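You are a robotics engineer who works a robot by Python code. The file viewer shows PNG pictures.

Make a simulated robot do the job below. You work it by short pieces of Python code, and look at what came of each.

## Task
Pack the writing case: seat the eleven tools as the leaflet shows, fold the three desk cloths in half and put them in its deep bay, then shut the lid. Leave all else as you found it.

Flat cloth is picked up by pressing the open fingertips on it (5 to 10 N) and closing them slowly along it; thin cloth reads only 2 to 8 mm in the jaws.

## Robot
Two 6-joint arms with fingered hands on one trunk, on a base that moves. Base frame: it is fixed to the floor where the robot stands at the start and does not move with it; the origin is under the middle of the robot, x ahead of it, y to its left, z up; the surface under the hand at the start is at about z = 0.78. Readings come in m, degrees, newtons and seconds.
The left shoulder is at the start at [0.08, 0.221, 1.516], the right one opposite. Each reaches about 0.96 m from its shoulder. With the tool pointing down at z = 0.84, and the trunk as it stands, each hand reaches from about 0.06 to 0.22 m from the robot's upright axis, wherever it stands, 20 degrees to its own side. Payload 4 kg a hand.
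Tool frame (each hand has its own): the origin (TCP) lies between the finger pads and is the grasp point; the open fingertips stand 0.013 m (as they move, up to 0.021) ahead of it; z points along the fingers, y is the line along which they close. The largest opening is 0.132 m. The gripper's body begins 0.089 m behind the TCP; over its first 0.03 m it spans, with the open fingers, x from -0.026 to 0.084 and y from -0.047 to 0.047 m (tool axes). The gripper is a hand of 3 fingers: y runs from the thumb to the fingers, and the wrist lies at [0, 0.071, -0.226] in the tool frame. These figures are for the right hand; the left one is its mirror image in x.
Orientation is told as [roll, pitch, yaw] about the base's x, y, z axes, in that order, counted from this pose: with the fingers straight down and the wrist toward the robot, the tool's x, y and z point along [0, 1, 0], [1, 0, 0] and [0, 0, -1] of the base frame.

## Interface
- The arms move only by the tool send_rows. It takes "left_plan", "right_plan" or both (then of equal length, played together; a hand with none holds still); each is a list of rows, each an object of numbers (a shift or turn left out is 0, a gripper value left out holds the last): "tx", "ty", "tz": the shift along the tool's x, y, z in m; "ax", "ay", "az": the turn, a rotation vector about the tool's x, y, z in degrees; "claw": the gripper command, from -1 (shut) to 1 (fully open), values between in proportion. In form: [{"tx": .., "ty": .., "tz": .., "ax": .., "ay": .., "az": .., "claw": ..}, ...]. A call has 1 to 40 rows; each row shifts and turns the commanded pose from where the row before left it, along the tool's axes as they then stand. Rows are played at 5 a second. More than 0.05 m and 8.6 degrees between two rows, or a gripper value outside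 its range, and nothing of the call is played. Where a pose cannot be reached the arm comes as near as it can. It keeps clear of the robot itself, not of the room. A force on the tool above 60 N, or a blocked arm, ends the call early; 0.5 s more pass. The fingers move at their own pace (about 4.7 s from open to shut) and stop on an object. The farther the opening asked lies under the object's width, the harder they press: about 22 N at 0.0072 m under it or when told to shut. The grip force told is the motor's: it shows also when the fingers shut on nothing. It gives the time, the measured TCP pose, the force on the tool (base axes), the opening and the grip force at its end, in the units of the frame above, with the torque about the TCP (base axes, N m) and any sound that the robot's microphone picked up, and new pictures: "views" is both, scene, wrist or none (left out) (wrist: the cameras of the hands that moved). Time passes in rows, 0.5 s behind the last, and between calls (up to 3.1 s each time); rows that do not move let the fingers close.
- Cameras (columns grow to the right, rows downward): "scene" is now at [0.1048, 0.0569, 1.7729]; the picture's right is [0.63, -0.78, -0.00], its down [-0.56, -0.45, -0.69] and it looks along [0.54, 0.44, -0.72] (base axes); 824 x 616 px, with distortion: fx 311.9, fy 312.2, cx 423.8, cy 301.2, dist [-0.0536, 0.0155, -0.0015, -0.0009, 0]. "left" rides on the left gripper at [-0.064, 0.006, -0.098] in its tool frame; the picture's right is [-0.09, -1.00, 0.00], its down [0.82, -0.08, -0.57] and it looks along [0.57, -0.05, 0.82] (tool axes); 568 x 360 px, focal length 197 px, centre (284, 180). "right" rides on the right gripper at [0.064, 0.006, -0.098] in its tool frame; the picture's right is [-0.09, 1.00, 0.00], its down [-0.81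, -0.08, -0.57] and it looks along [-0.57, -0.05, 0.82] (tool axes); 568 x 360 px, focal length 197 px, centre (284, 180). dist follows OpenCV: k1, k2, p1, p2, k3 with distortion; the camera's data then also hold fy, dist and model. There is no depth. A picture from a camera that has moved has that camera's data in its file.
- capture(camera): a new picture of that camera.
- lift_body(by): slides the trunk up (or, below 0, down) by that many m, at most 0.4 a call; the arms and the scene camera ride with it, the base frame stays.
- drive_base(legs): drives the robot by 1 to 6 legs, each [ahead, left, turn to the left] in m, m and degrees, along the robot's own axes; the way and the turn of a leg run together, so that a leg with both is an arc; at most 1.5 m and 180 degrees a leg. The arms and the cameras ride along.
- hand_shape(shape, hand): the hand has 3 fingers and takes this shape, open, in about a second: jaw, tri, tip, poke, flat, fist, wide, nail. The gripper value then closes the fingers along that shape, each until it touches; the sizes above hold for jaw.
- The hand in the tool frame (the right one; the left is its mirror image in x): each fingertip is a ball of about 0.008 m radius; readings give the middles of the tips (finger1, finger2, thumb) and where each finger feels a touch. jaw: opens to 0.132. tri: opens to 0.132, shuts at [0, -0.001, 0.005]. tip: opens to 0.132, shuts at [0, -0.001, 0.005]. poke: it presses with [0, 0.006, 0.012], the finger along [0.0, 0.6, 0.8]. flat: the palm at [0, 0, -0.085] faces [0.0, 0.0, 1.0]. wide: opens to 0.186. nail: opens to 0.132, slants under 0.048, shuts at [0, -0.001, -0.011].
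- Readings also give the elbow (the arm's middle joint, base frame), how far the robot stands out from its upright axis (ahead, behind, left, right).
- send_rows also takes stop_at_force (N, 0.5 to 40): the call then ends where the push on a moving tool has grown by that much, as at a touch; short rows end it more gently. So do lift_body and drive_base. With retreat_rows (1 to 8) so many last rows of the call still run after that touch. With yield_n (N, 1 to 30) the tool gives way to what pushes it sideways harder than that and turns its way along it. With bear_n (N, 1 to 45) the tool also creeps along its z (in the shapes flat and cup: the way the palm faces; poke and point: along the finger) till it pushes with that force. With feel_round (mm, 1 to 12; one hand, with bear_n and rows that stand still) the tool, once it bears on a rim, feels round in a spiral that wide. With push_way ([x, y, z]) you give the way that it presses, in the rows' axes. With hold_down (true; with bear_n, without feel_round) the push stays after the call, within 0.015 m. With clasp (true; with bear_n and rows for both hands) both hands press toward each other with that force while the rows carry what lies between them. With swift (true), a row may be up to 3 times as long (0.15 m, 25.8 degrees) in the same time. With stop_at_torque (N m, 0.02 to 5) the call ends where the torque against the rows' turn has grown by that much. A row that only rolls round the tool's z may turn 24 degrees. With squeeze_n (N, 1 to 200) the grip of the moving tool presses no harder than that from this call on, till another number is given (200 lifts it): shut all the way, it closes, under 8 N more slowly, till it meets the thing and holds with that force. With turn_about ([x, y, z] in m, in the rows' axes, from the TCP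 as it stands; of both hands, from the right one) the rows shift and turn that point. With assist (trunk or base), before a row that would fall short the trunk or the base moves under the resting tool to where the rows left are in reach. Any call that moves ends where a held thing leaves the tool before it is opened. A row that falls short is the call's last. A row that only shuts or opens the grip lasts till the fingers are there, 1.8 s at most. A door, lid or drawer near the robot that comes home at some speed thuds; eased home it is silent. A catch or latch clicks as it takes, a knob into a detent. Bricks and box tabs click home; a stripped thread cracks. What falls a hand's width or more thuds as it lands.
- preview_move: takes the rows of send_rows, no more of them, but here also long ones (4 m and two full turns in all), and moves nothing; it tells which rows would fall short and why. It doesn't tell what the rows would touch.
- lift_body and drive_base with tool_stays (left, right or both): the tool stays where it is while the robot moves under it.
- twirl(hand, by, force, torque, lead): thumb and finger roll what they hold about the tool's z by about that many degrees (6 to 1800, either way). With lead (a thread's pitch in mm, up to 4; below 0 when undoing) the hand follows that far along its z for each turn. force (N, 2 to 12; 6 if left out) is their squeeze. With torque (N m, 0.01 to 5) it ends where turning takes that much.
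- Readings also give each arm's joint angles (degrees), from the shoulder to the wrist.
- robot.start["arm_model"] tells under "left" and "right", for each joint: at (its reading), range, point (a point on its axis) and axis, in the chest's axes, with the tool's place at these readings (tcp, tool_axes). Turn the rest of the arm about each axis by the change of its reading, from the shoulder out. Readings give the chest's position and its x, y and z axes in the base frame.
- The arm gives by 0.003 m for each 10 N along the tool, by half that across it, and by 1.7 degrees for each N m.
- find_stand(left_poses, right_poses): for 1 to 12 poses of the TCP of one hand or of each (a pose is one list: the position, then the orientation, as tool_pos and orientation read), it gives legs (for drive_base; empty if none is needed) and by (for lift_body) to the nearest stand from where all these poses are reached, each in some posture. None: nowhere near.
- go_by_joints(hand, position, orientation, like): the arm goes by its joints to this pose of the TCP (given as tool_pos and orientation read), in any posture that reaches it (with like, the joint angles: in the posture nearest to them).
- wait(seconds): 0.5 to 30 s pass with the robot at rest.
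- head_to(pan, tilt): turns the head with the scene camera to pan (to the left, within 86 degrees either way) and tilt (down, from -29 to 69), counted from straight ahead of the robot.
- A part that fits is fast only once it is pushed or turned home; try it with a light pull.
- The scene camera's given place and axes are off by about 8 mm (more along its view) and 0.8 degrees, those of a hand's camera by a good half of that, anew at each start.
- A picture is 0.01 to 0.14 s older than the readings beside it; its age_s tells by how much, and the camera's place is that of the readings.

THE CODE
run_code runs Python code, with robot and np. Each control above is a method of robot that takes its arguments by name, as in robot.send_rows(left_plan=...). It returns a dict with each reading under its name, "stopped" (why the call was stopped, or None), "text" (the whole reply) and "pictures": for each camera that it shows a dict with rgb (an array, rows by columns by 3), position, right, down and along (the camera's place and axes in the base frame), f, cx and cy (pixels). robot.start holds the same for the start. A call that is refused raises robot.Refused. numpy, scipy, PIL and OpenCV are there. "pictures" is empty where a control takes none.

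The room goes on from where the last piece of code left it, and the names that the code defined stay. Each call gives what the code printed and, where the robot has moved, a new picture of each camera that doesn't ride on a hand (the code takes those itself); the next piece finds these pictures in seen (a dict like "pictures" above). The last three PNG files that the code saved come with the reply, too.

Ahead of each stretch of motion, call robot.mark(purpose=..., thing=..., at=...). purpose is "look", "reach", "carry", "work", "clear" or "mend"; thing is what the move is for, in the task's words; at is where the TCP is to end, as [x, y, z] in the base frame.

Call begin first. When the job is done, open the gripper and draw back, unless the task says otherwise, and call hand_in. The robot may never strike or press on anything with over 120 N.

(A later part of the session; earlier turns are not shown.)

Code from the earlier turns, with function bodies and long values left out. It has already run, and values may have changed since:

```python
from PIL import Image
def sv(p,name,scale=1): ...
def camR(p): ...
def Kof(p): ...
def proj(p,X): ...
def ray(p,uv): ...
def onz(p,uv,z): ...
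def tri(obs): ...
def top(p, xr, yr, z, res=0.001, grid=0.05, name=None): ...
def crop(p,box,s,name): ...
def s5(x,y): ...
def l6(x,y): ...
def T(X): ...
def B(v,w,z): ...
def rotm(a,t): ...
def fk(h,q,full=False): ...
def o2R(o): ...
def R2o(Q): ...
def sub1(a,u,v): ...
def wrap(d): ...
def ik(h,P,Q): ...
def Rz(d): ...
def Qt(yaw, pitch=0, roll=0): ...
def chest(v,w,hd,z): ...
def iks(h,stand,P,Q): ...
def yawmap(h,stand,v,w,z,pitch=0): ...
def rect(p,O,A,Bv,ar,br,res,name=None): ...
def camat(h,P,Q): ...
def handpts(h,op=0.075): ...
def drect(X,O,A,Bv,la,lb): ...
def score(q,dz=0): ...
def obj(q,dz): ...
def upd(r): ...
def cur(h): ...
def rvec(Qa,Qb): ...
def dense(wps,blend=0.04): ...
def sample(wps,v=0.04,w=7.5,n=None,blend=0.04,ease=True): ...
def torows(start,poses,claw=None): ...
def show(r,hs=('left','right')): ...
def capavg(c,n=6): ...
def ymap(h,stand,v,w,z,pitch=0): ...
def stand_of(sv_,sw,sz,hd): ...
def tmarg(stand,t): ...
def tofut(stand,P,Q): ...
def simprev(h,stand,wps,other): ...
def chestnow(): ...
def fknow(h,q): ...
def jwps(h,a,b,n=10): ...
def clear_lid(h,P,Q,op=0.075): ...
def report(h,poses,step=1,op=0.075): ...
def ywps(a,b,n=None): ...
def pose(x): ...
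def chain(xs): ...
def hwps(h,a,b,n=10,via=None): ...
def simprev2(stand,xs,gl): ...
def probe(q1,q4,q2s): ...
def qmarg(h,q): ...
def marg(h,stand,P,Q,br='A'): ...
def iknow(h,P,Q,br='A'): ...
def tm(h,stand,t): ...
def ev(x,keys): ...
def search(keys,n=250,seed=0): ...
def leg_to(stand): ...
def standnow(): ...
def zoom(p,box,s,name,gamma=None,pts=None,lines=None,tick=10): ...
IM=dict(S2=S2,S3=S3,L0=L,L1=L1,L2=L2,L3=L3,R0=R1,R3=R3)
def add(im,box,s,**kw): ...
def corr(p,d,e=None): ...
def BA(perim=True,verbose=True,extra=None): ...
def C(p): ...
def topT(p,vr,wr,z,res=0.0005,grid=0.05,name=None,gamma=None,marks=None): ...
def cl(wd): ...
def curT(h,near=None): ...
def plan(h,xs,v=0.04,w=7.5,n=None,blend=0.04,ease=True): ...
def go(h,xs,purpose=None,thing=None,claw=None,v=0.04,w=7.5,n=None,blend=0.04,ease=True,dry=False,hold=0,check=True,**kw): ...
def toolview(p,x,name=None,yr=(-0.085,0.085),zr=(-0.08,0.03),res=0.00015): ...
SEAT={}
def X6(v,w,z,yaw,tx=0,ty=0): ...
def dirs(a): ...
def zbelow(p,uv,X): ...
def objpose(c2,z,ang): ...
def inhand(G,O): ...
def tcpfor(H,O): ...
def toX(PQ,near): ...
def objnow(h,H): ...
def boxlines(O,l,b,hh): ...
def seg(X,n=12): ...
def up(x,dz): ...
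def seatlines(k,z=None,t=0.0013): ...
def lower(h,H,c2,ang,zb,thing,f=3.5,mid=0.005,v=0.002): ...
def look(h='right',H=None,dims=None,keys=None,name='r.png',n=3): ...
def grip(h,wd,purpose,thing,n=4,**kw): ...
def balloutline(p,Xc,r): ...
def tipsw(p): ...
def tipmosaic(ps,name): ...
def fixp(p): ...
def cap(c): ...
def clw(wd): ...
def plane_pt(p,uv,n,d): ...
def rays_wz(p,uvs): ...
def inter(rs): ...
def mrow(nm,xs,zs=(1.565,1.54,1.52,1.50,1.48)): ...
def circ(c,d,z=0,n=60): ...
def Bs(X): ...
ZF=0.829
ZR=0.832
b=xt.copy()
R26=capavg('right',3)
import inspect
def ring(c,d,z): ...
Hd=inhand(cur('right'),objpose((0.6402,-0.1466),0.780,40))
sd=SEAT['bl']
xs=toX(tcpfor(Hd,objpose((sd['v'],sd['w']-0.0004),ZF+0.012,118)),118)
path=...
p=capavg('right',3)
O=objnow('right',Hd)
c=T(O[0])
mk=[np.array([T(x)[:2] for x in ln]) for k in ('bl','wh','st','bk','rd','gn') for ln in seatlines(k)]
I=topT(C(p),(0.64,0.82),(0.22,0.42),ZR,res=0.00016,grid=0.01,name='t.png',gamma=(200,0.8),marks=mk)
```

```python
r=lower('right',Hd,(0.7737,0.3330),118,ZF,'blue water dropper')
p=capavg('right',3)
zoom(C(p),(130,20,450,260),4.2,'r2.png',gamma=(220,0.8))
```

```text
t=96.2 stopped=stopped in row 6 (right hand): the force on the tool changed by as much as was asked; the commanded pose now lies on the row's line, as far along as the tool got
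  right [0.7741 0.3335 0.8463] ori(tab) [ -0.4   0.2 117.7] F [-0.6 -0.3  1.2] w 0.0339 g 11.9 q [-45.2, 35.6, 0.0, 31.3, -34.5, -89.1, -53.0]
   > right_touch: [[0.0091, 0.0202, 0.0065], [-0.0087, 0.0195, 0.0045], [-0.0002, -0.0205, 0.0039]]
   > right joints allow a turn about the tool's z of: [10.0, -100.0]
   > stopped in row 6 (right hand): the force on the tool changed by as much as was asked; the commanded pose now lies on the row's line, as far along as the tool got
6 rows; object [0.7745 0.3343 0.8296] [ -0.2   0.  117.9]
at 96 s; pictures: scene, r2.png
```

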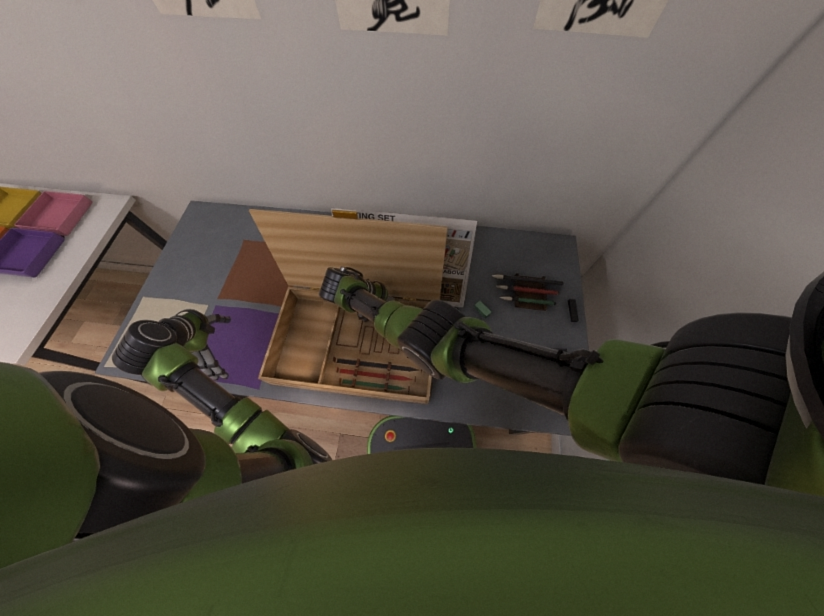

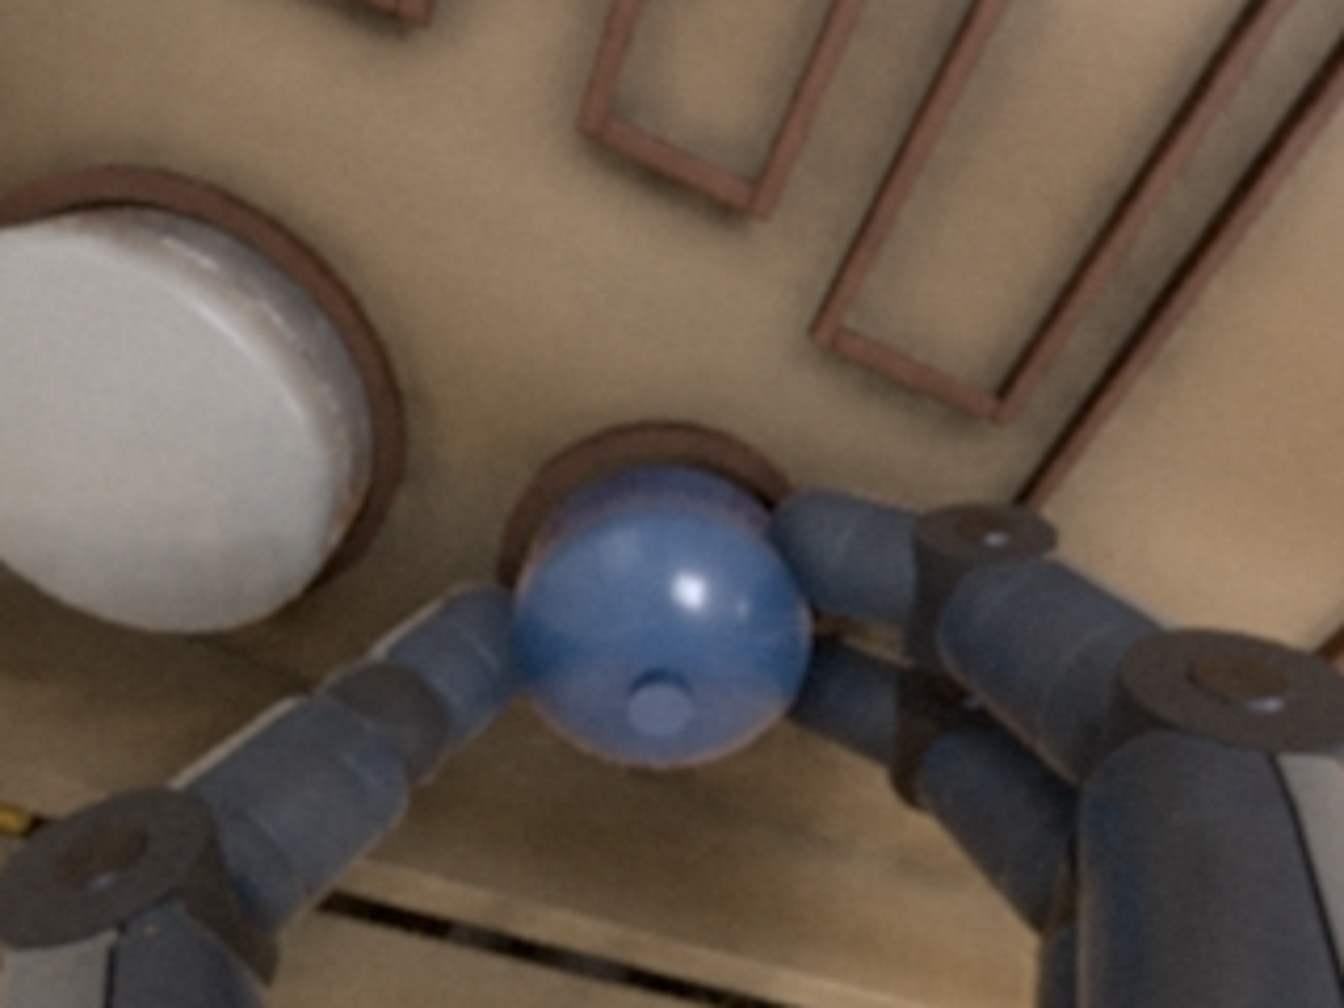

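```python
r=grip('right',0.050,'clear','blue water dropper',n=3)
p=capavg('right',3)
zoom(C(p),(130,20,450,260),4.2,'r2.png',gamma=(220,0.8))
path=[(0.772,0.333,0.885,118),(0.755,0.27,0.905,108,-3),(0.72,0.12,0.91,85,-8),(0.69,-0.02,0.90,50,-12),(0.68,-0.12,0.89,10,-15),(0.68,-0.2,0.87,-40,-8),(0.678,-0.245,0.848,-86)]
ps=go('right',path,dry=True,v=0.045,w=8.2)
```

```text
t=97.8 stopped=None
  right [0.7739 0.3331 0.846 ] ori(tab) [ -0.4   0.3 117.6] F [-0.3 -0.8  0. ] w 0.0496 g 0.0 q [-45.3, 35.6, 0.0, 31.2, -34.6, -89.0, -52.9]
   > left_mean force: [-0.1, 0.6, 1.01]
   > right_mean force: [0.2, -0.78, 0.68]
   > right joints allow a turn about the tool's z of: [10.0, -100.0]
[[0.0116, 0.0332, 0.0059], [-0.0116, 0.0329, 0.0045], [0.0006, -0.0342, 0.0037]]
0 [0.773 0.333 0.866] [ -0.   0. 118.] m15 [-45.  33.  40. -34. -94. -57.] [0.036 0.851 0.28 ]
2 [0.756 0.273 0.903] [ -3.   1. 109.] m6 [ -43.   18.   69.  -35. -109.  -59.] [0.063 0.888 0.219]
4 [0.736 0.188 0.908] [-6.  0. 95.] m-0 [ -38.    6.   87.  -35. -115.  -53.] [0.085 0.892 0.133]
6 [0.717 0.106 0.909] [-8. -1. 82.] m-3 [ -31.   -5.   99.  -33. -118.  -46.] [0.097 0.894 0.051]
8 [0.704 0.043 0.904] [-9. -4. 66.] m-3 [ -22.  -12.  105.  -28. -118.  -37.] [ 0.129  0.888 -0.01 ]
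10 [ 0.69  -0.019  0.9  ] [-9. -8. 51.] m-1 [  -9.  -17.  110.  -24. -116.  -32.] [ 0.171  0.882 -0.069]
12 [ 0.686 -0.06   0.896] [ -7. -11.  35.] m0 [   2.  -19.  111.  -19. -115.  -27.] [ 0.198  0.876 -0.106]
14 [ 0.682 -0.099  0.892] [ -5. -14.  19.] m1 [  15.  -20.  111.  -14. -114.  -23.] [ 0.22   0.87  -0.141]
16 [ 0.68  -0.132  0.887] [ -1. -14.   2.] m-0 [  26.  -18.  109.   -9. -115.  -18.] [ 0.245  0.865 -0.189]
18 [ 0.68  -0.157  0.881] [  3. -11. -14.] m-4 [  34.  -15.  105.   -2. -119.  -11.] [ 0.267  0.86  -0.234]
20 [ 0.68  -0.183  0.874] [  5.  -8. -29.] m-6 [  41.  -12.  101.    4. -121.   -1.] [ 0.288  0.856 -0.276]
22 [ 0.68  -0.205  0.868] [  5.  -5. -45.] m-6 [  47.   -9.   97.   11. -121.   10.] [ 0.297  0.851 -0.314]
24 [ 0.679 -0.22   0.86 ] [  4.  -2. -61.] m-5 [  51.   -7.   93.   18. -120.   24.] [ 0.309  0.845 -0.342]
26 [ 0.678 -0.235  0.853] [  2.  -1. -76.] m-2 [  55.   -5.   90.   24. -117.   37.] [ 0.32   0.838 -0.364]
28 [ 0.678 -0.245  0.848] [  0.   0. -86.] m1 [  57.   -4.   88.   27. -114.   45.] [ 0.324  0.834 -0.376]
29 right hand would fall short: row 6, 7, 8, 9, 12, 14, 16, 17, 18, 19, 20, 21, 22, 23, 24, 25, 27 (row 6: joint 5 at its end (1 is at the shoulder); short by 0.044 m and 7.0 degrees; another posture of the arm reaches the last pose; with assist the robot looks for a place from which the rows are in reach)
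right fingertips at the last pose, as now bent (base frame): [[0.746, 0.011, 0.842], [0.724, 0.001, 0.842], [0.705, 0.066, 0.843]]
at 98 s; pictures: scene, r2.png
```

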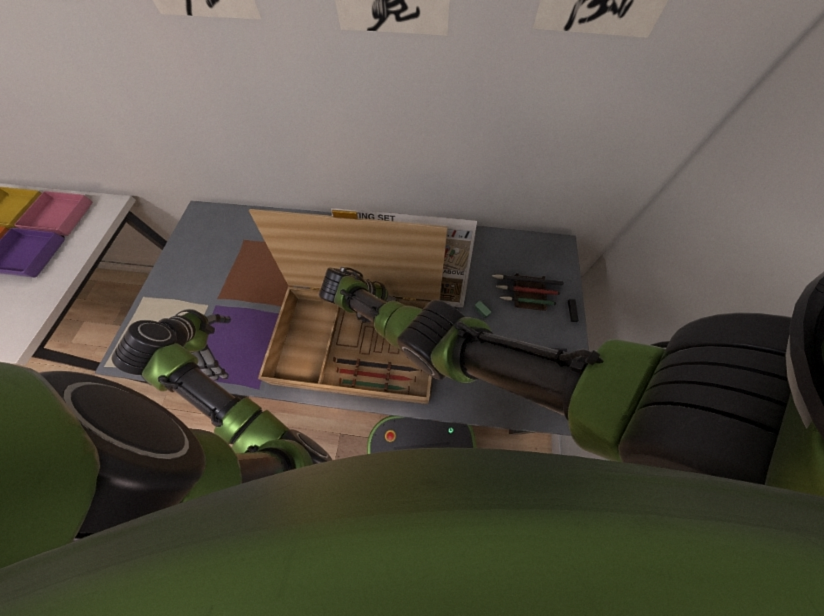

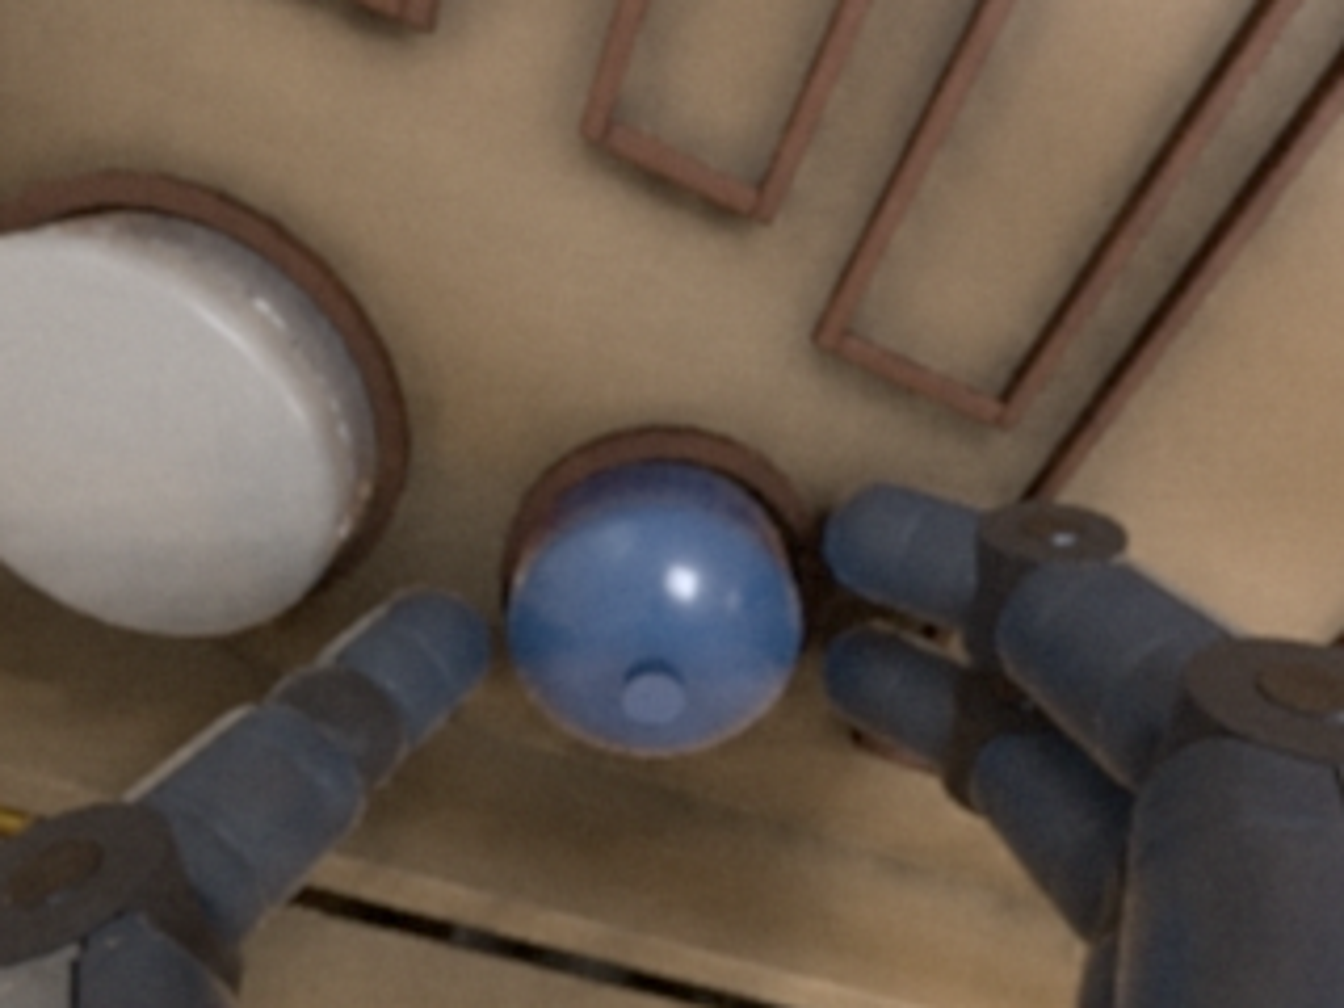

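```python
path=[(0.772,0.333,0.885,118),(0.755,0.27,0.905,108,-4),(0.725,0.12,0.905,85,-15),(0.70,-0.02,0.89,50,-18),(0.695,-0.12,0.875,10,-20),(0.69,-0.2,0.86,-40,-19,-4),(0.68,-0.24,0.85,-75,-6,-2),(0.678,-0.245,0.842,-86)]
ps=go('right',path,dry=True,v=0.045,w=8.2)
```

```text
0 [0.773 0.333 0.866] [ -0.   0. 118.] m15 [-45.  33.  40. -34. -94. -57.] [0.036 0.852 0.28 ]
2 [0.756 0.272 0.903] [ -4.   1. 108.] m6 [ -43.   18.   70.  -36. -109.  -58.] [0.063 0.888 0.218]
4 [0.738 0.186 0.905] [-10.   0.  95.] m2 [ -39.    4.   88.  -36. -113.  -49.] [0.082 0.889 0.13 ]
6 [0.722 0.104 0.903] [-15.  -2.  81.] m1 [ -33.   -7.  100.  -35. -114.  -39.] [0.091 0.888 0.049]
8 [0.711 0.04  0.896] [-15.  -7.  66.] m2 [ -23.  -14.  105.  -29. -113.  -31.] [ 0.124  0.879 -0.013]
10 [ 0.7   -0.022  0.89 ] [-14. -12.  50.] m6 [ -10.  -19.  109.  -24. -109.  -27.] [ 0.168  0.869 -0.072]
12 [ 0.698 -0.063  0.884] [-11. -16.  34.] m1 [   3.  -21.  110.  -18. -107.  -23.] [ 0.186  0.861 -0.109]
14 [ 0.696 -0.103  0.878] [ -6. -19.  18.] m1 [  16.  -21.  109.  -13. -106.  -21.] [ 0.209  0.853 -0.144]
16 [ 0.694 -0.134  0.872] [ -1. -20.   1.] m3 [  27.  -19.  107.   -6. -107.  -17.] [ 0.235  0.847 -0.19 ]
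18 [ 0.692 -0.16   0.868] [  3. -19. -16.] m4 [  35.  -18.  105.   -0. -108.   -9.] [ 0.261  0.843 -0.231]
20 [ 0.691 -0.186  0.863] [  7. -18. -33.] m6 [  43.  -16.  103.    7. -109.   -2.] [ 0.285  0.839 -0.269]
22 [ 0.688 -0.208  0.858] [ 10. -14. -49.] m5 [  49.  -13.  100.   13. -110.    8.] [ 0.298  0.836 -0.304]
24 [ 0.684 -0.225  0.854] [  8.  -8. -63.] m2 [  53.  -10.   95.   19. -113.   21.] [ 0.313  0.835 -0.337]
26 [ 0.68  -0.241  0.848] [  4.  -3. -77.] m2 [  56.   -6.   91.   24. -113.   35.] [ 0.322  0.833 -0.364]
28 [ 0.678 -0.245  0.842] [  0.   0. -86.] m2 [  57.   -4.   87.   27. -113.   45.] [ 0.323  0.828 -0.376]
29 every row is in reach
right fingertips at the last pose, as now bent (base frame): [[0.745, 0.011, 0.836], [0.724, 0.0, 0.836], [0.704, 0.066, 0.837]]
at 98 s; pictures: scene
```

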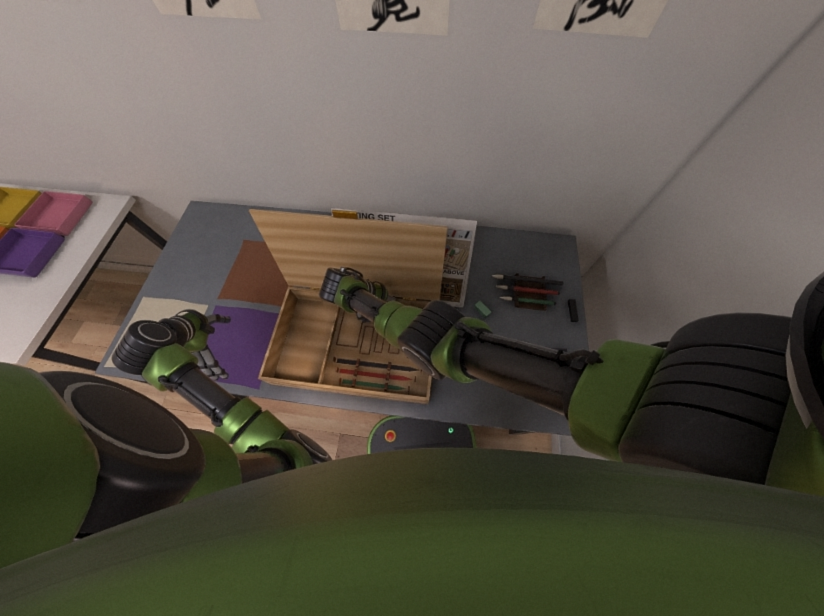

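```python
r=go('right',path,'reach','inkstone',v=0.045,w=8.2,claw=lambda i,n: cl(0.050) if i<4 else cl(0.080))
p=capavg('right',4);IM['R27']=p
Os=objpose((0.678,-0.245),0.780,4)
zoom(C(p),(0,0,568,360),2.5,'r.png',gamma=(180,0.7),lines=boxlines(Os,0.119,0.058,0.02))
s=capavg('scene',3)
zoom(C(s),(250,270,470,410),6,'s.png',gamma=(200,0.8))
```

```text
t=104.9 stopped=None
  right [ 0.6775 -0.245   0.8411] ori(tab) [ -0.1  -0.1 -85.8] F [-0.3 -0.9  0.2] w 0.0798 g 0.0 q [57.4, -3.6, 0.0, 86.3, 26.6, -112.9, 43.9]
   > right joints allow a turn about the tool's z of: [120.0, 0.0]
at 105 s; pictures: scene, r.png, s.png
```

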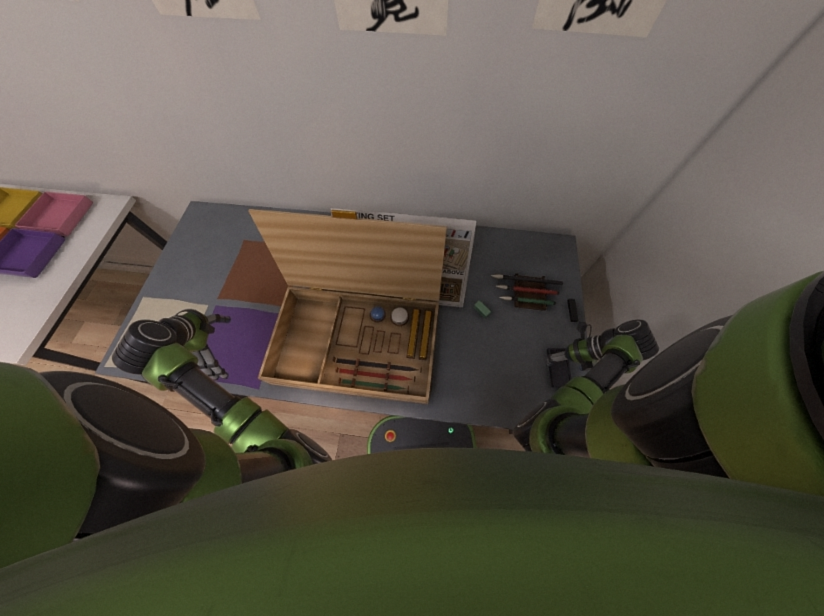

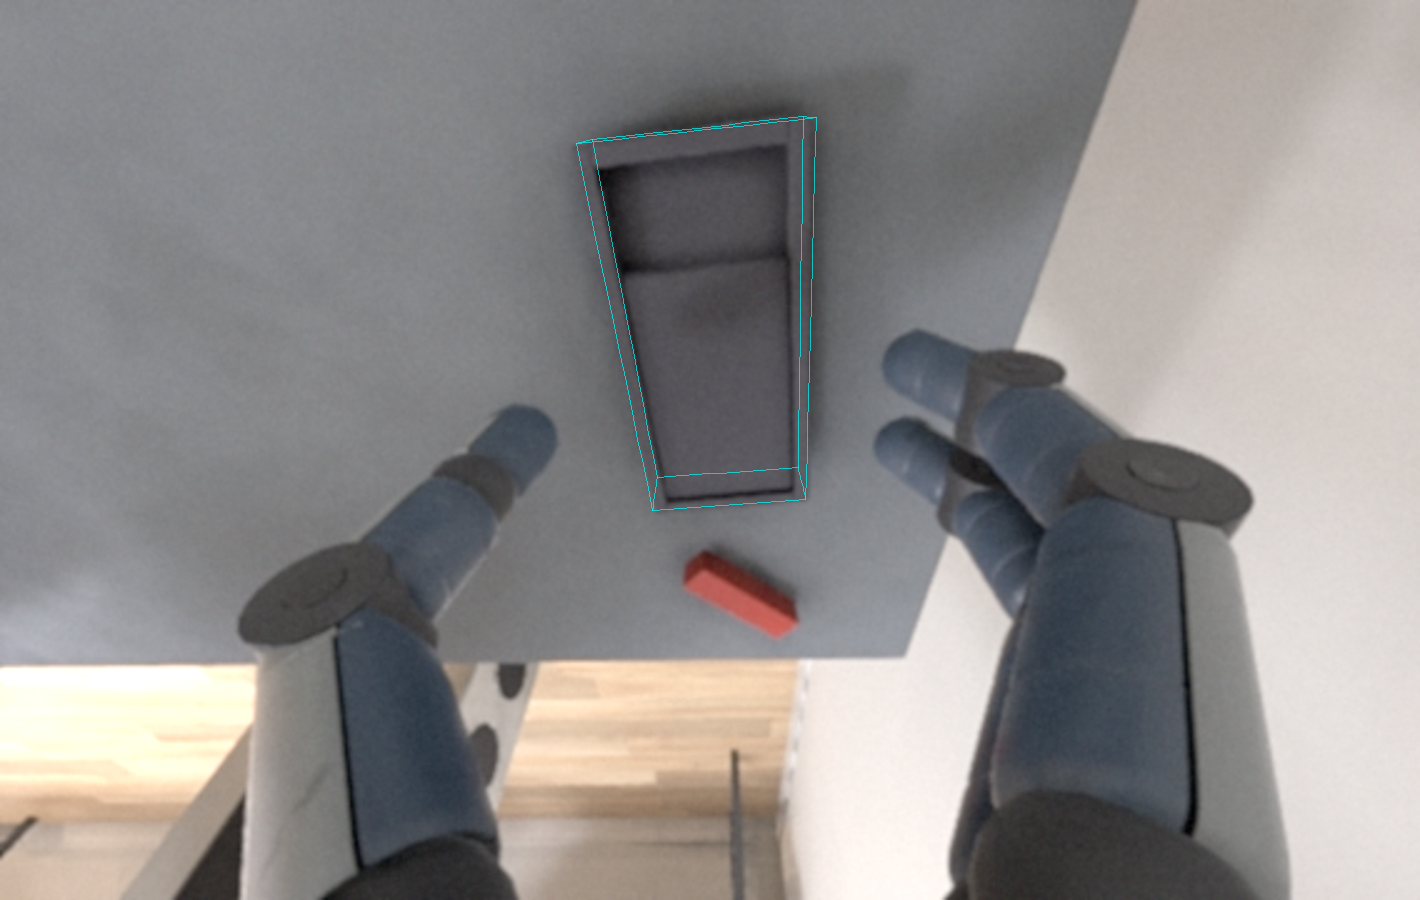

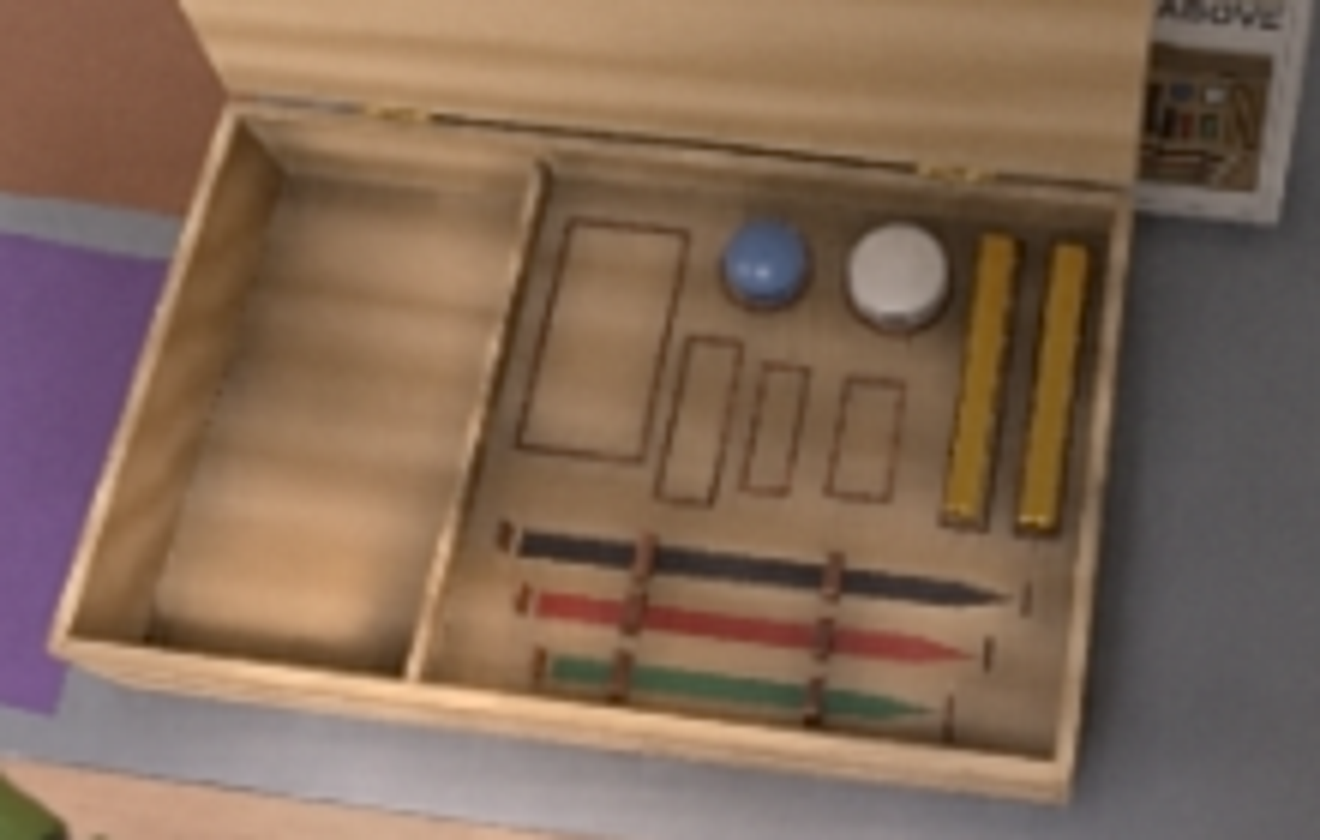

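```python
print([k for k in IM if k.startswith('R')][-6:]);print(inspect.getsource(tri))
p=IM['R27']
a=zoom(C(p),(220,35,340,215),6,None,gamma=(150,0.8))
b=zoom(C(IM['R26']),(185,180,335,280),6,None,gamma=(150,0.8),lines=None)
I=Image.new('RGB',(a.width+b.width,a.height));I.paste(a,(0,0));I.paste(b,(a.width,0));I.save('r.png')
```

```text
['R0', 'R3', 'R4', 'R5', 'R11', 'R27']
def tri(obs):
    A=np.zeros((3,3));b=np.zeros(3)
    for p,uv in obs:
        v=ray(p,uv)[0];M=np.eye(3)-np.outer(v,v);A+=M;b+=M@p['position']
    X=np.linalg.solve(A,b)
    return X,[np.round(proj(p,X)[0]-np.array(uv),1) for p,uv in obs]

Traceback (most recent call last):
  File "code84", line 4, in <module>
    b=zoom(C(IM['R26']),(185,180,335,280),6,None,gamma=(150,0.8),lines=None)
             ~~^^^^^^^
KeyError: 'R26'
at 105 s; pictures: none, as the robot has not moved
```

```python
cands=[k for k,v in globals().items() if isinstance(v,dict) and 'rgb' in v];print(cands)
for k in cands:
    q=globals()[k];print(k,q.get('cam'),T(q['position']))
```

```text
['S', 'L', 'R', 'p', 's', 'L1', 'S1', 'pp', 'R1', 'L2', 'R2', 'S2', 'L3', 'R3', 'S3', 'R4', 'L4', 'S4', 'R5', 'R6', 'R7', 'R8', 'L8', 'S8', 'pl_', 'ps_', 'R9', 'R10', 'L10', 'R11', 'S11', 'R12', 'R13', 'R14', 'R15', 'R16', 'R17', 'R18', 'R19', 'R20', 'R21', 'L21', 'R22', 'R23', 'R24', 'R25', 'R26', 'l']
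S scene [0.1186 0.012  1.7729]
L left [ 0.6945 -0.1193  1.0765]
R right [ 0.5926 -0.0576  1.0839]
p right [ 0.7419 -0.2462  0.9395]
s scene [0.4128 0.1487 1.7579]
L1 left [0.8591 0.0071 1.1077]
S1 scene [0.1192 0.0126 1.7728]
pp left [ 0.6939 -0.1193  1.0751]
R1 right [ 0.5929 -0.0576  1.0839]
L2 left [0.5393 0.3635 1.0777]
R2 right [ 0.3587 -0.3488  1.0491]
S2 scene [0.1145 0.0128 1.7731]
L3 left [0.5543 0.7381 1.1269]
R3 right [0.8074 0.0486 1.0985]
S3 scene [0.4126 0.1494 1.798 ]
R4 right [0.806  0.103  0.9639]
L4 left [0.5544 0.7383 1.1269]
S4 scene [0.4132 0.1497 1.7979]
R5 right [0.801  0.0892 0.894 ]
R6 right [0.7996 0.0892 0.8933]
R7 right [0.8001 0.0879 0.9126]
R8 right [0.7819 0.1966 0.9528]
L8 left [0.5544 0.7384 1.1269]
S8 scene [0.4133 0.1501 1.7979]
pl_ left [0.554  0.735  1.1207]
ps_ scene [0.4146 0.1543 1.7828]
R9 right [0.7808 0.1959 0.9449]
R10 right [0.7805 0.1967 0.9463]
L10 left [0.5541 0.7386 1.1268]
R11 right [ 0.7253 -0.0196  0.9467]
S11 scene [0.4133 0.1497 1.7979]
R12 right [ 0.7253 -0.0196  0.9467]
R13 right [ 0.7274 -0.0199  0.902 ]
R14 right [ 0.7272 -0.0189  0.8898]
R15 right [ 0.7217 -0.022   0.8879]
R16 right [ 0.7211 -0.0223  0.9075]
R17 right [ 0.7743 -0.0943  0.9164]
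R18 right [ 0.7737 -0.0915  0.8933]
R19 right [0.6609 0.1852 0.9831]
R20 right [0.6618 0.1855 0.9744]
R21 right [0.661  0.185  0.9739]
L21 left [0.5543 0.7388 1.1266]
R22 right [0.522  0.0178 0.9332]
R23 right [0.5227 0.0175 0.8964]
R24 right [0.7171 0.2323 0.9566]
R25 right [0.7171 0.2315 0.9454]
R26 right [ 0.6027 -0.0937  0.9308]
l left [0.5543 0.7382 1.087 ]
at 105 s; pictures: none, as the robot has not moved
```

```python
R27=IM['R27']
a=zoom(C(R27),(220,35,340,215),6,None,gamma=(150,0.8))
b=zoom(C(R26),(185,180,335,280),6,None,gamma=(150,0.8),lines=None)
I=Image.new('RGB',(a.width+b.width,a.height));I.paste(a,(0,0));I.paste(b,(a.width,0));I.save('r.png')
c=zoom(C(R26),(185,180,335,280),9,'r2.png',gamma=(150,0.8),lines=boxlines(Os,0.119,0.058,0.02))
```

```text
at 105 s; pictures: r.png, r2.png
```

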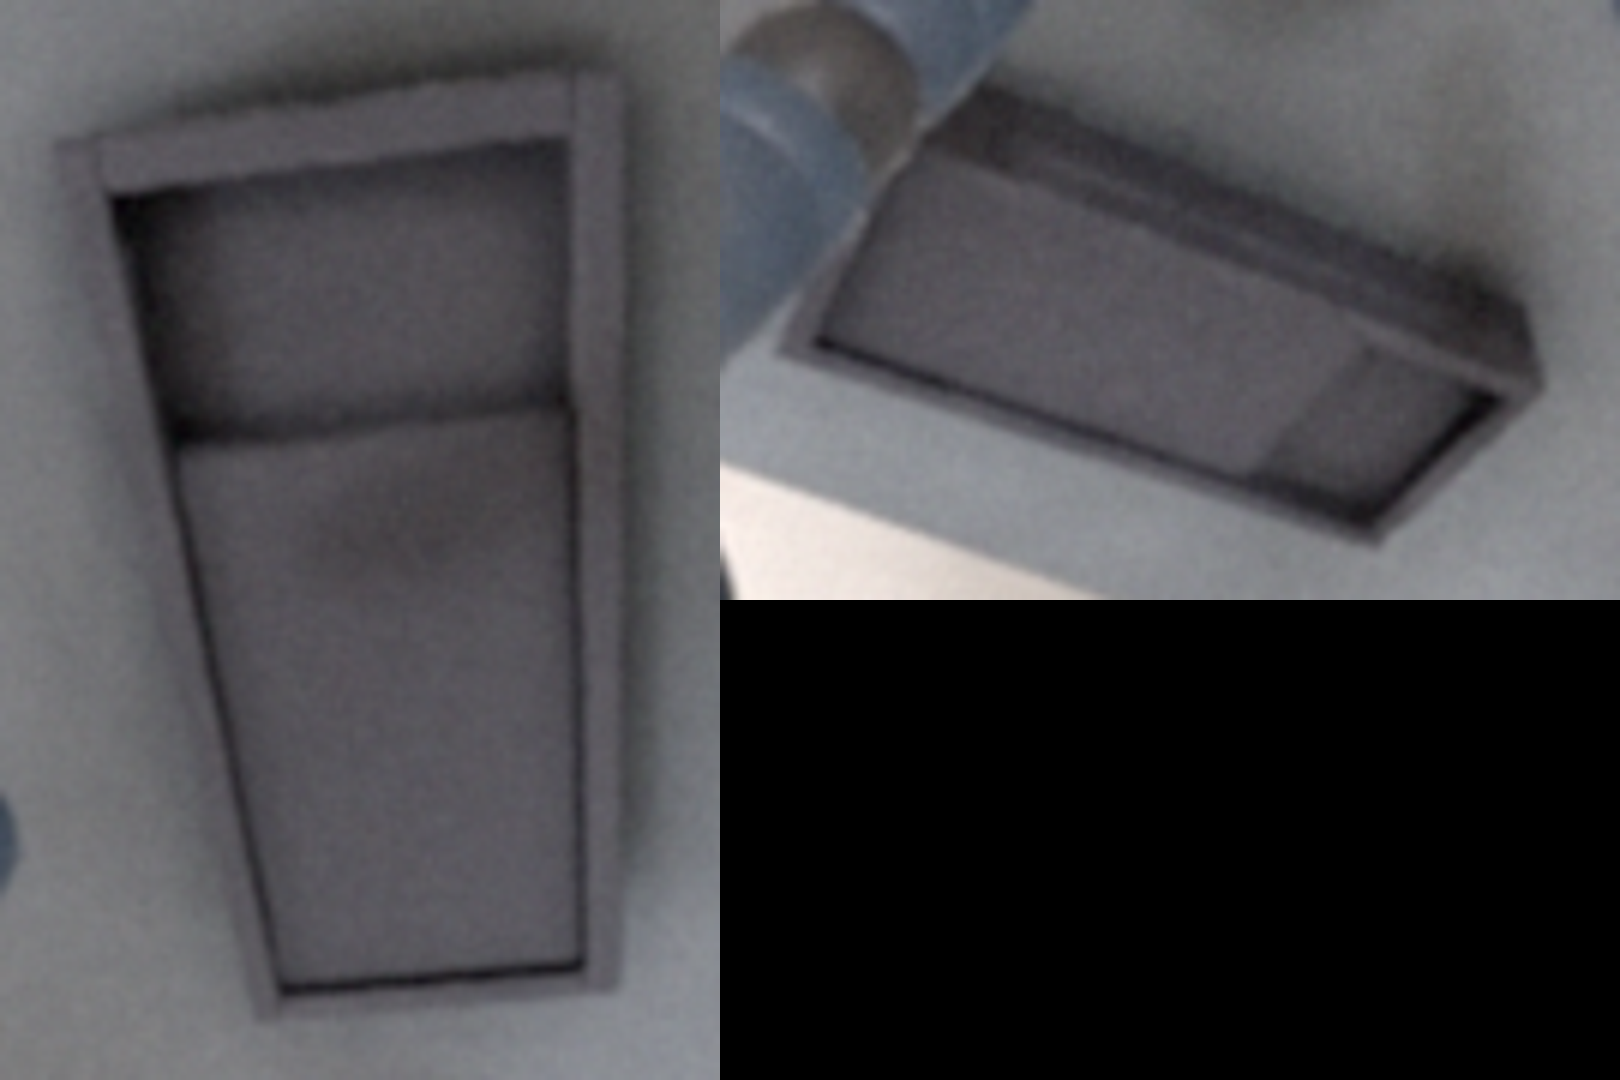

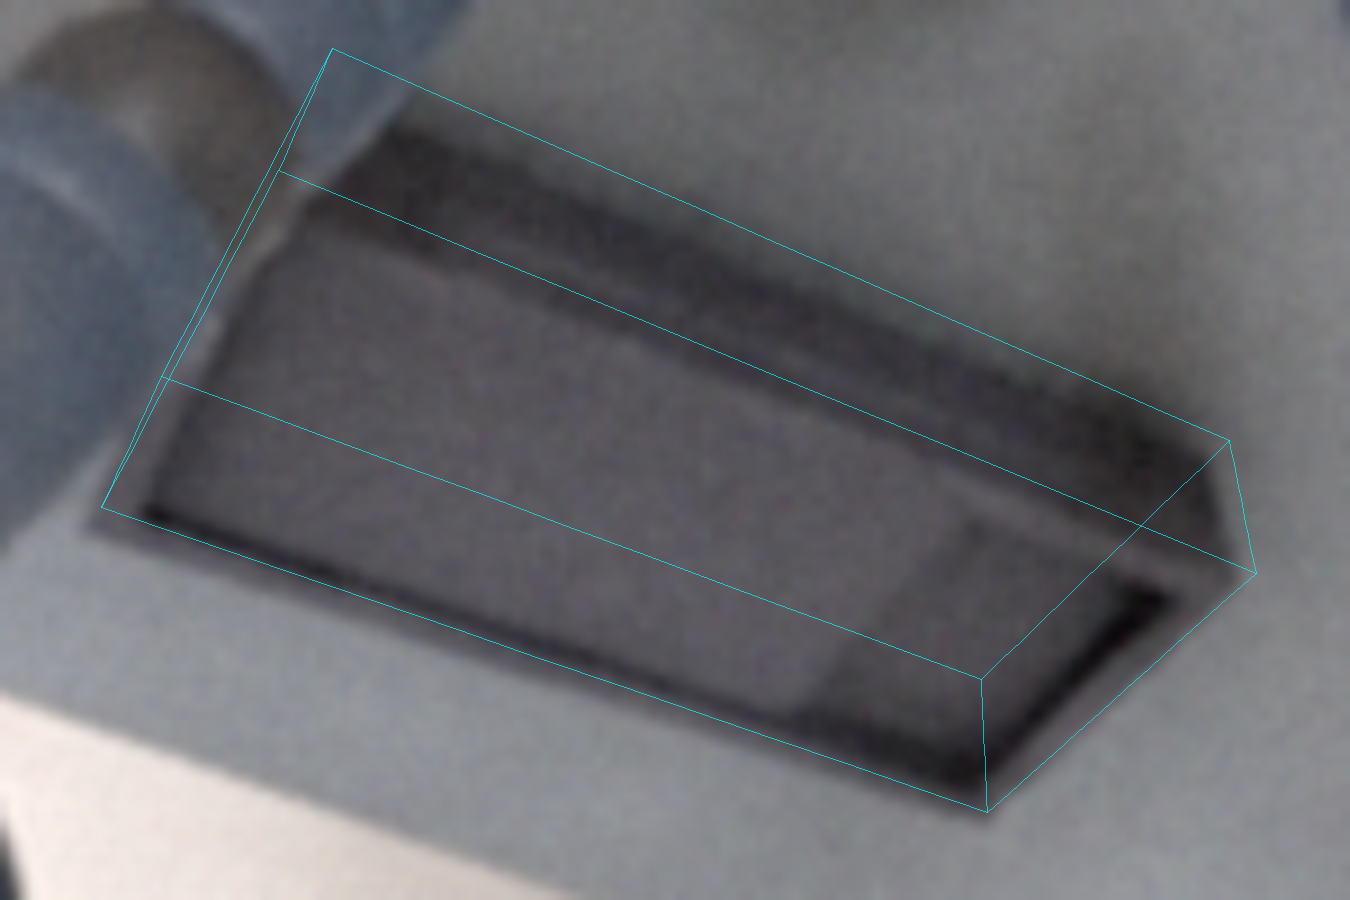

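```python
f27=lambda x,y:(220+x/6,35+y/6);f26=lambda x,y:(185+x/9,180+y/9)
prs=[('far-left',f27(56,141),f26(1240,580)),('far-right',f27(624,68),f26(987,820)),('near-right',f27(616,992),f26(85,530))]
cs=[]
for n_,a,b in prs:
    X,e=tri([(C(R27),a),(C(R26),b)]);print(n_,T(X),e);cs.append(T(X))
for z in (0.800,0.801,0.802):
    c=np.array([T(onz(C(R27),u,z)[0] if np.ndim(onz(C(R27),u,z))>1 else onz(C(R27),u,z)) for u in (f27(56,141),f27(624,68),f27(616,992),f27(257,1020))])
    print(z,c[:,:2].round(4).tolist(),c.mean(0),'b',np.linalg.norm(c[0]-c[1]),np.linalg.norm(c[2]-c[3]),'l',np.linalg.norm(c[1]-c[2]),np.linalg.norm(c[0]-c[3]),'ang',np.degrees(np.arctan2(*(c[0]+c[1]-c[2]-c[3])[[1,0]])))
print(T(np.ravel(onz(C(R26),f26(1212,463),0.780))))
a=zoom(C(R27),(265,212,330,262),12,None,gamma=(220,0.9))
b=zoom(C(R26),(88,160,178,210),10,None,gamma=(220,0.9))
I=Image.new('RGB',(a.width+b.width,a.height));I.paste(a,(0,0));I.paste(b,(a.width,0));I.save('r.png')
```

```text
far-left [ 0.7342 -0.2122  0.8013] [array([1.4, 1.4]), array([1., 0.])]
far-right [ 0.7393 -0.2685  0.8015] [array([0.8, 1.2]), array([ 0.7, -0.1])]
near-right [ 0.6207 -0.2785  0.8021] [array([0.6, 0.9]), array([ 1. , -0.6])]
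0.8 [[0.7348, -0.2111], [0.7398, -0.2682], [0.6201, -0.2784], [0.6153, -0.2218]] [ 0.6775   -0.244875  0.8     ] b 0.057318496142170355 0.056803168925685814 l 0.12013380040604728 0.11997808133154994 ang 4.993513193622103
0.801 [[0.7349, -0.2114], [0.7398, -0.2681], [0.6209, -0.2781], [0.6162, -0.222]] [ 0.67795 -0.2449   0.801  ] b 0.05691133454769797 0.05629653630553128 l 0.11931978042219153 0.11917235417662944 ang 4.955172241079854
0.802 [[0.735, -0.2116], [0.7399, -0.2679], [0.6218, -0.2779], [0.6171, -0.2221]] [ 0.67845  -0.244875  0.802   ] b 0.05651283040159997 0.05599758923382326 l 0.11852261387600256 0.11836663381206716 ang 4.964502496317143
[ 0.7362 -0.2163  0.78  ]
at 105 s; pictures: r.png
```

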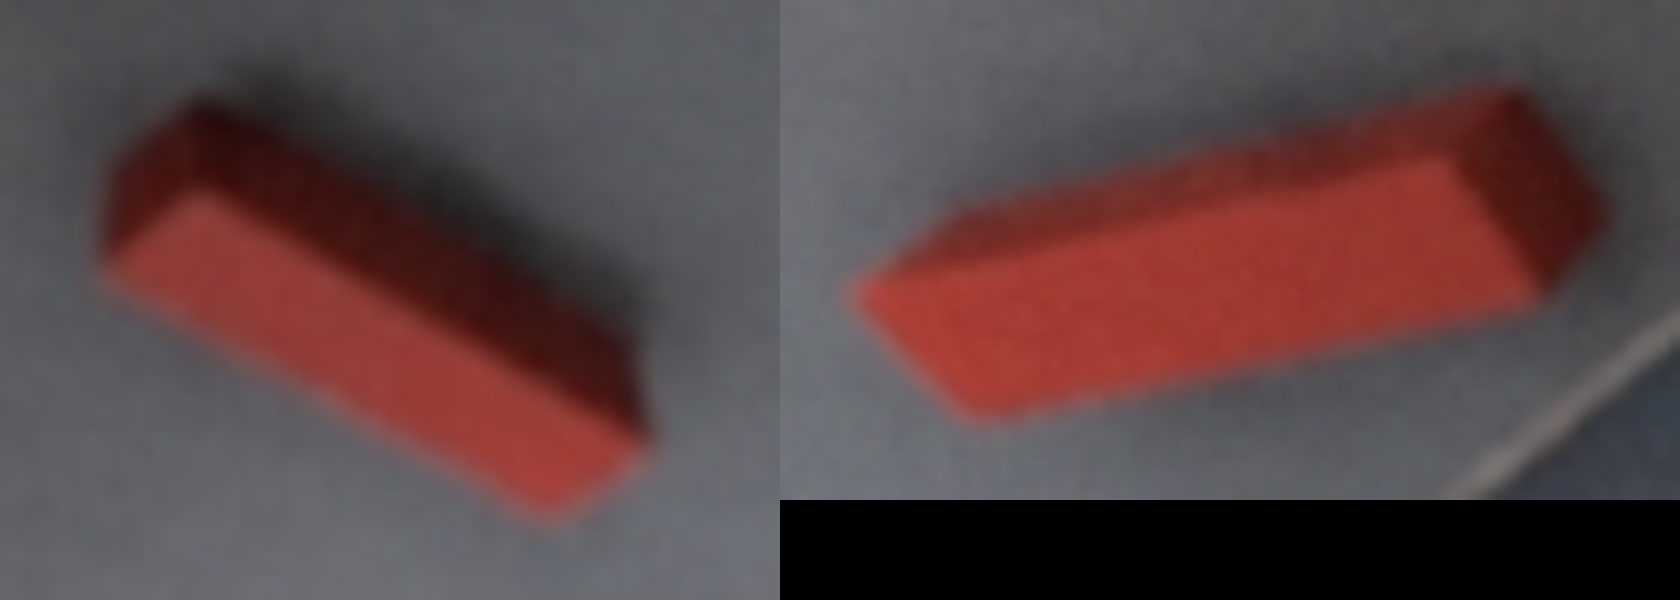

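```python
g27=lambda x,y:(265+x/12,212+y/12);g26=lambda x,y:(88+(x-780)/10,160+y/10)
prs=[('top A',g27(100,272),g26(1447,155)),('top B',g27(198,185),g26(1550,303)),('top C',g27(658,445),g26(980,428)),('top D',g27(550,530),g26(845,292)),('bot A',g27(108,172),g26(1520,78)),('bot B',g27(202,90),g26(1613,215))]
cs=[]
for n_,a,b in prs:
    X,e=tri([(C(R27),a),(C(R26),b)]);print(n_,T(X),e);cs.append(T(X))
cs=np.array(cs);print(cs[:4].mean(0),np.degrees(np.arctan2(*(cs[0]+cs[1]-cs[2]-cs[3])[[1,0]])),np.linalg.norm(cs[0]-cs[1]),np.linalg.norm(cs[2]-cs[3]),np.linalg.norm(cs[1]-cs[2]))
Os=objpose((0.678,-0.2452),0.780,5)
c=zoom(C(R26),(185,180,335,280),9,'r2.png',gamma=(150,0.8),lines=boxlines(Os,0.119,0.0565,0.0212))
for k in ('R22','R17','R11','R12'):
    q=globals()[k];print(k,proj(C(q),B(0.678,-0.245,0.79)))
```

```text
top A [ 0.5655 -0.2295  0.7952] [array([0.4, 0.7]), array([ 1.1, -0.4])]
top B [ 0.5774 -0.2392  0.7958] [array([0.6, 1. ]), array([ 1.5, -0.6])]
top C [ 0.5389 -0.2836  0.7959] [array([0.4, 0.9]), array([ 1.4, -0.7])]
top D [ 0.5266 -0.2733  0.7963] [array([0.2, 0.4]), array([ 0.7, -0.3])]
bot A [ 0.5653 -0.2297  0.7828] [array([0.4, 0.6]), array([ 1. , -0.3])]
bot B [ 0.5767 -0.2393  0.7832] [array([0.4, 0.7]), array([ 1.1, -0.4])]
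[ 0.5521 -0.2564  0.7958] 48.73139699916044 0.015364244205296926 0.016048052841388667 0.058767508029522575
R22 [[-200.78627679   60.97380669]]
R17 [[ 1834.42865608 -3377.78122835]]
R11 [[-70.86190716  28.27136709]]
R12 [[-70.86190716  28.27136709]]
at 105 s; pictures: r2.png
```

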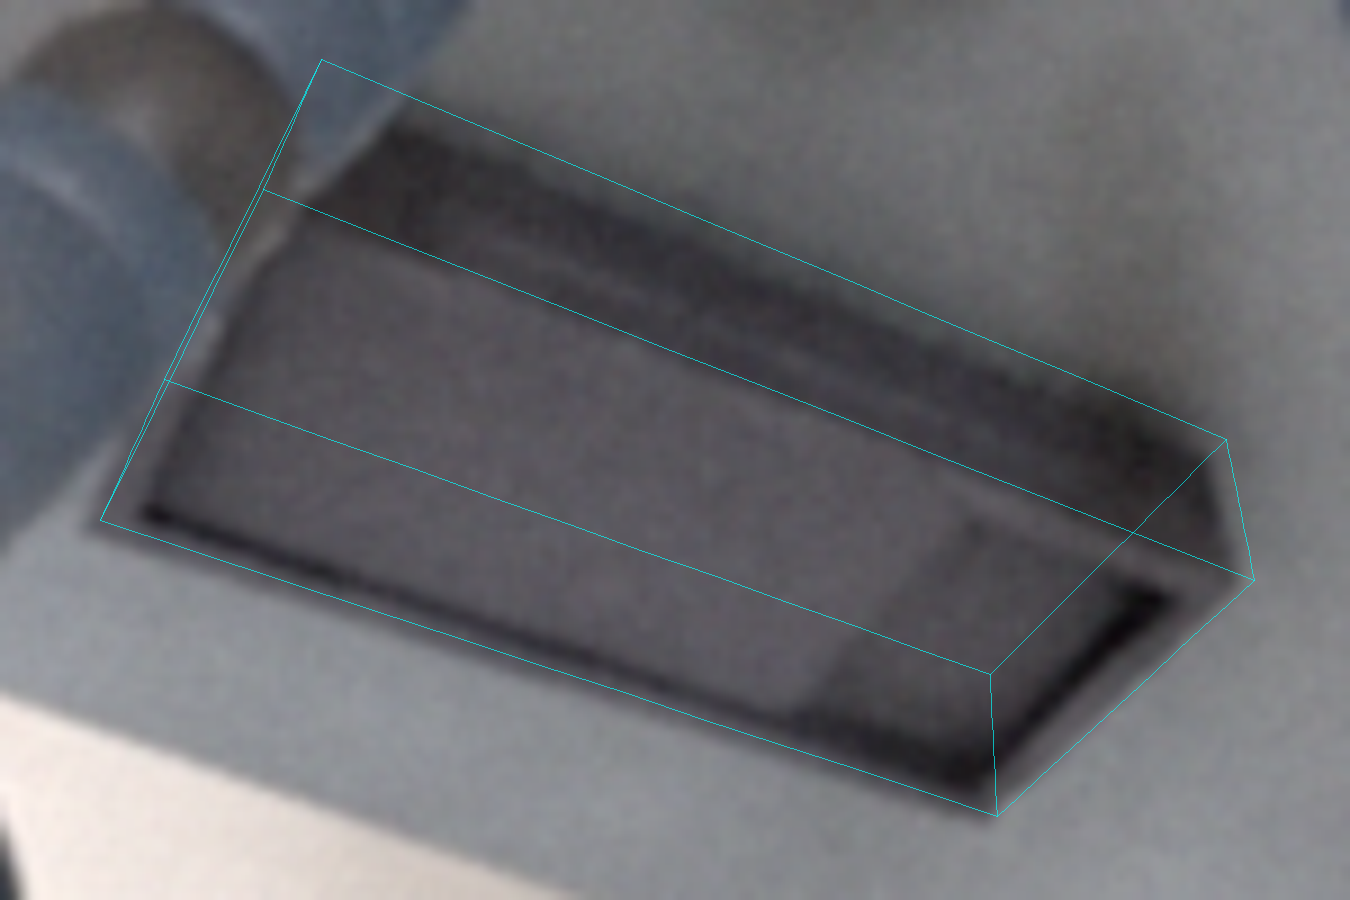

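```python
r=go('right',[(0.6768,-0.2450,0.7988,-85)],'reach','inkstone',claw=cl(0.070),v=0.014)
r=grip('right',0,'reach','inkstone',n=4,squeeze_n=200)
p=R28=capavg('right',4)
Os=objpose((0.6772,-0.2450),0.780,5)
zoom(C(p),(110,0,460,290),3.8,'r.png',gamma=(150,0.7),lines=boxlines(Os,0.119,0.058,0.019)[:1])
```

```text
t=106.2 stopped=None
  right [ 0.6767 -0.2449  0.799 ] ori(tab) [ -0.2  -0.1 -85.3] F [-0.4 -0.6 -0.4] w 0.0702 g 0.0 q [57.4, -1.5, 0.0, 76.7, 25.2, -106.4, 40.0]
   > right joints allow a turn about the tool's z of: [120.0, -220.0]
t=108.0 stopped=None
  right [ 0.6767 -0.245   0.7986] ori(tab) [ -0.1  -0.2 -85.3] F [-0.4 -0.5 -0.4] w 0.0525 g 22.0 q [57.4, -1.6, 0.0, 76.7, 25.1, -106.3, 40.0]
   > left_mean force: [0.0, 0.63, 0.68]
   > right_mean force: [0.01, -0.87, -0.4]
   > right_touch: [[0.0114, 0.0297, 0.0057], [-0.0123, 0.0294, 0.0047], [0.0001, -0.0277, 0.0037]]
   > right joints allow a turn about the tool's z of: [120.0, -220.0]
[[0.012, 0.0352, 0.0048], [-0.0123, 0.0345, 0.0047], [0.0001, -0.034, 0.0041]]
at 108 s; pictures: scene, r.png
```

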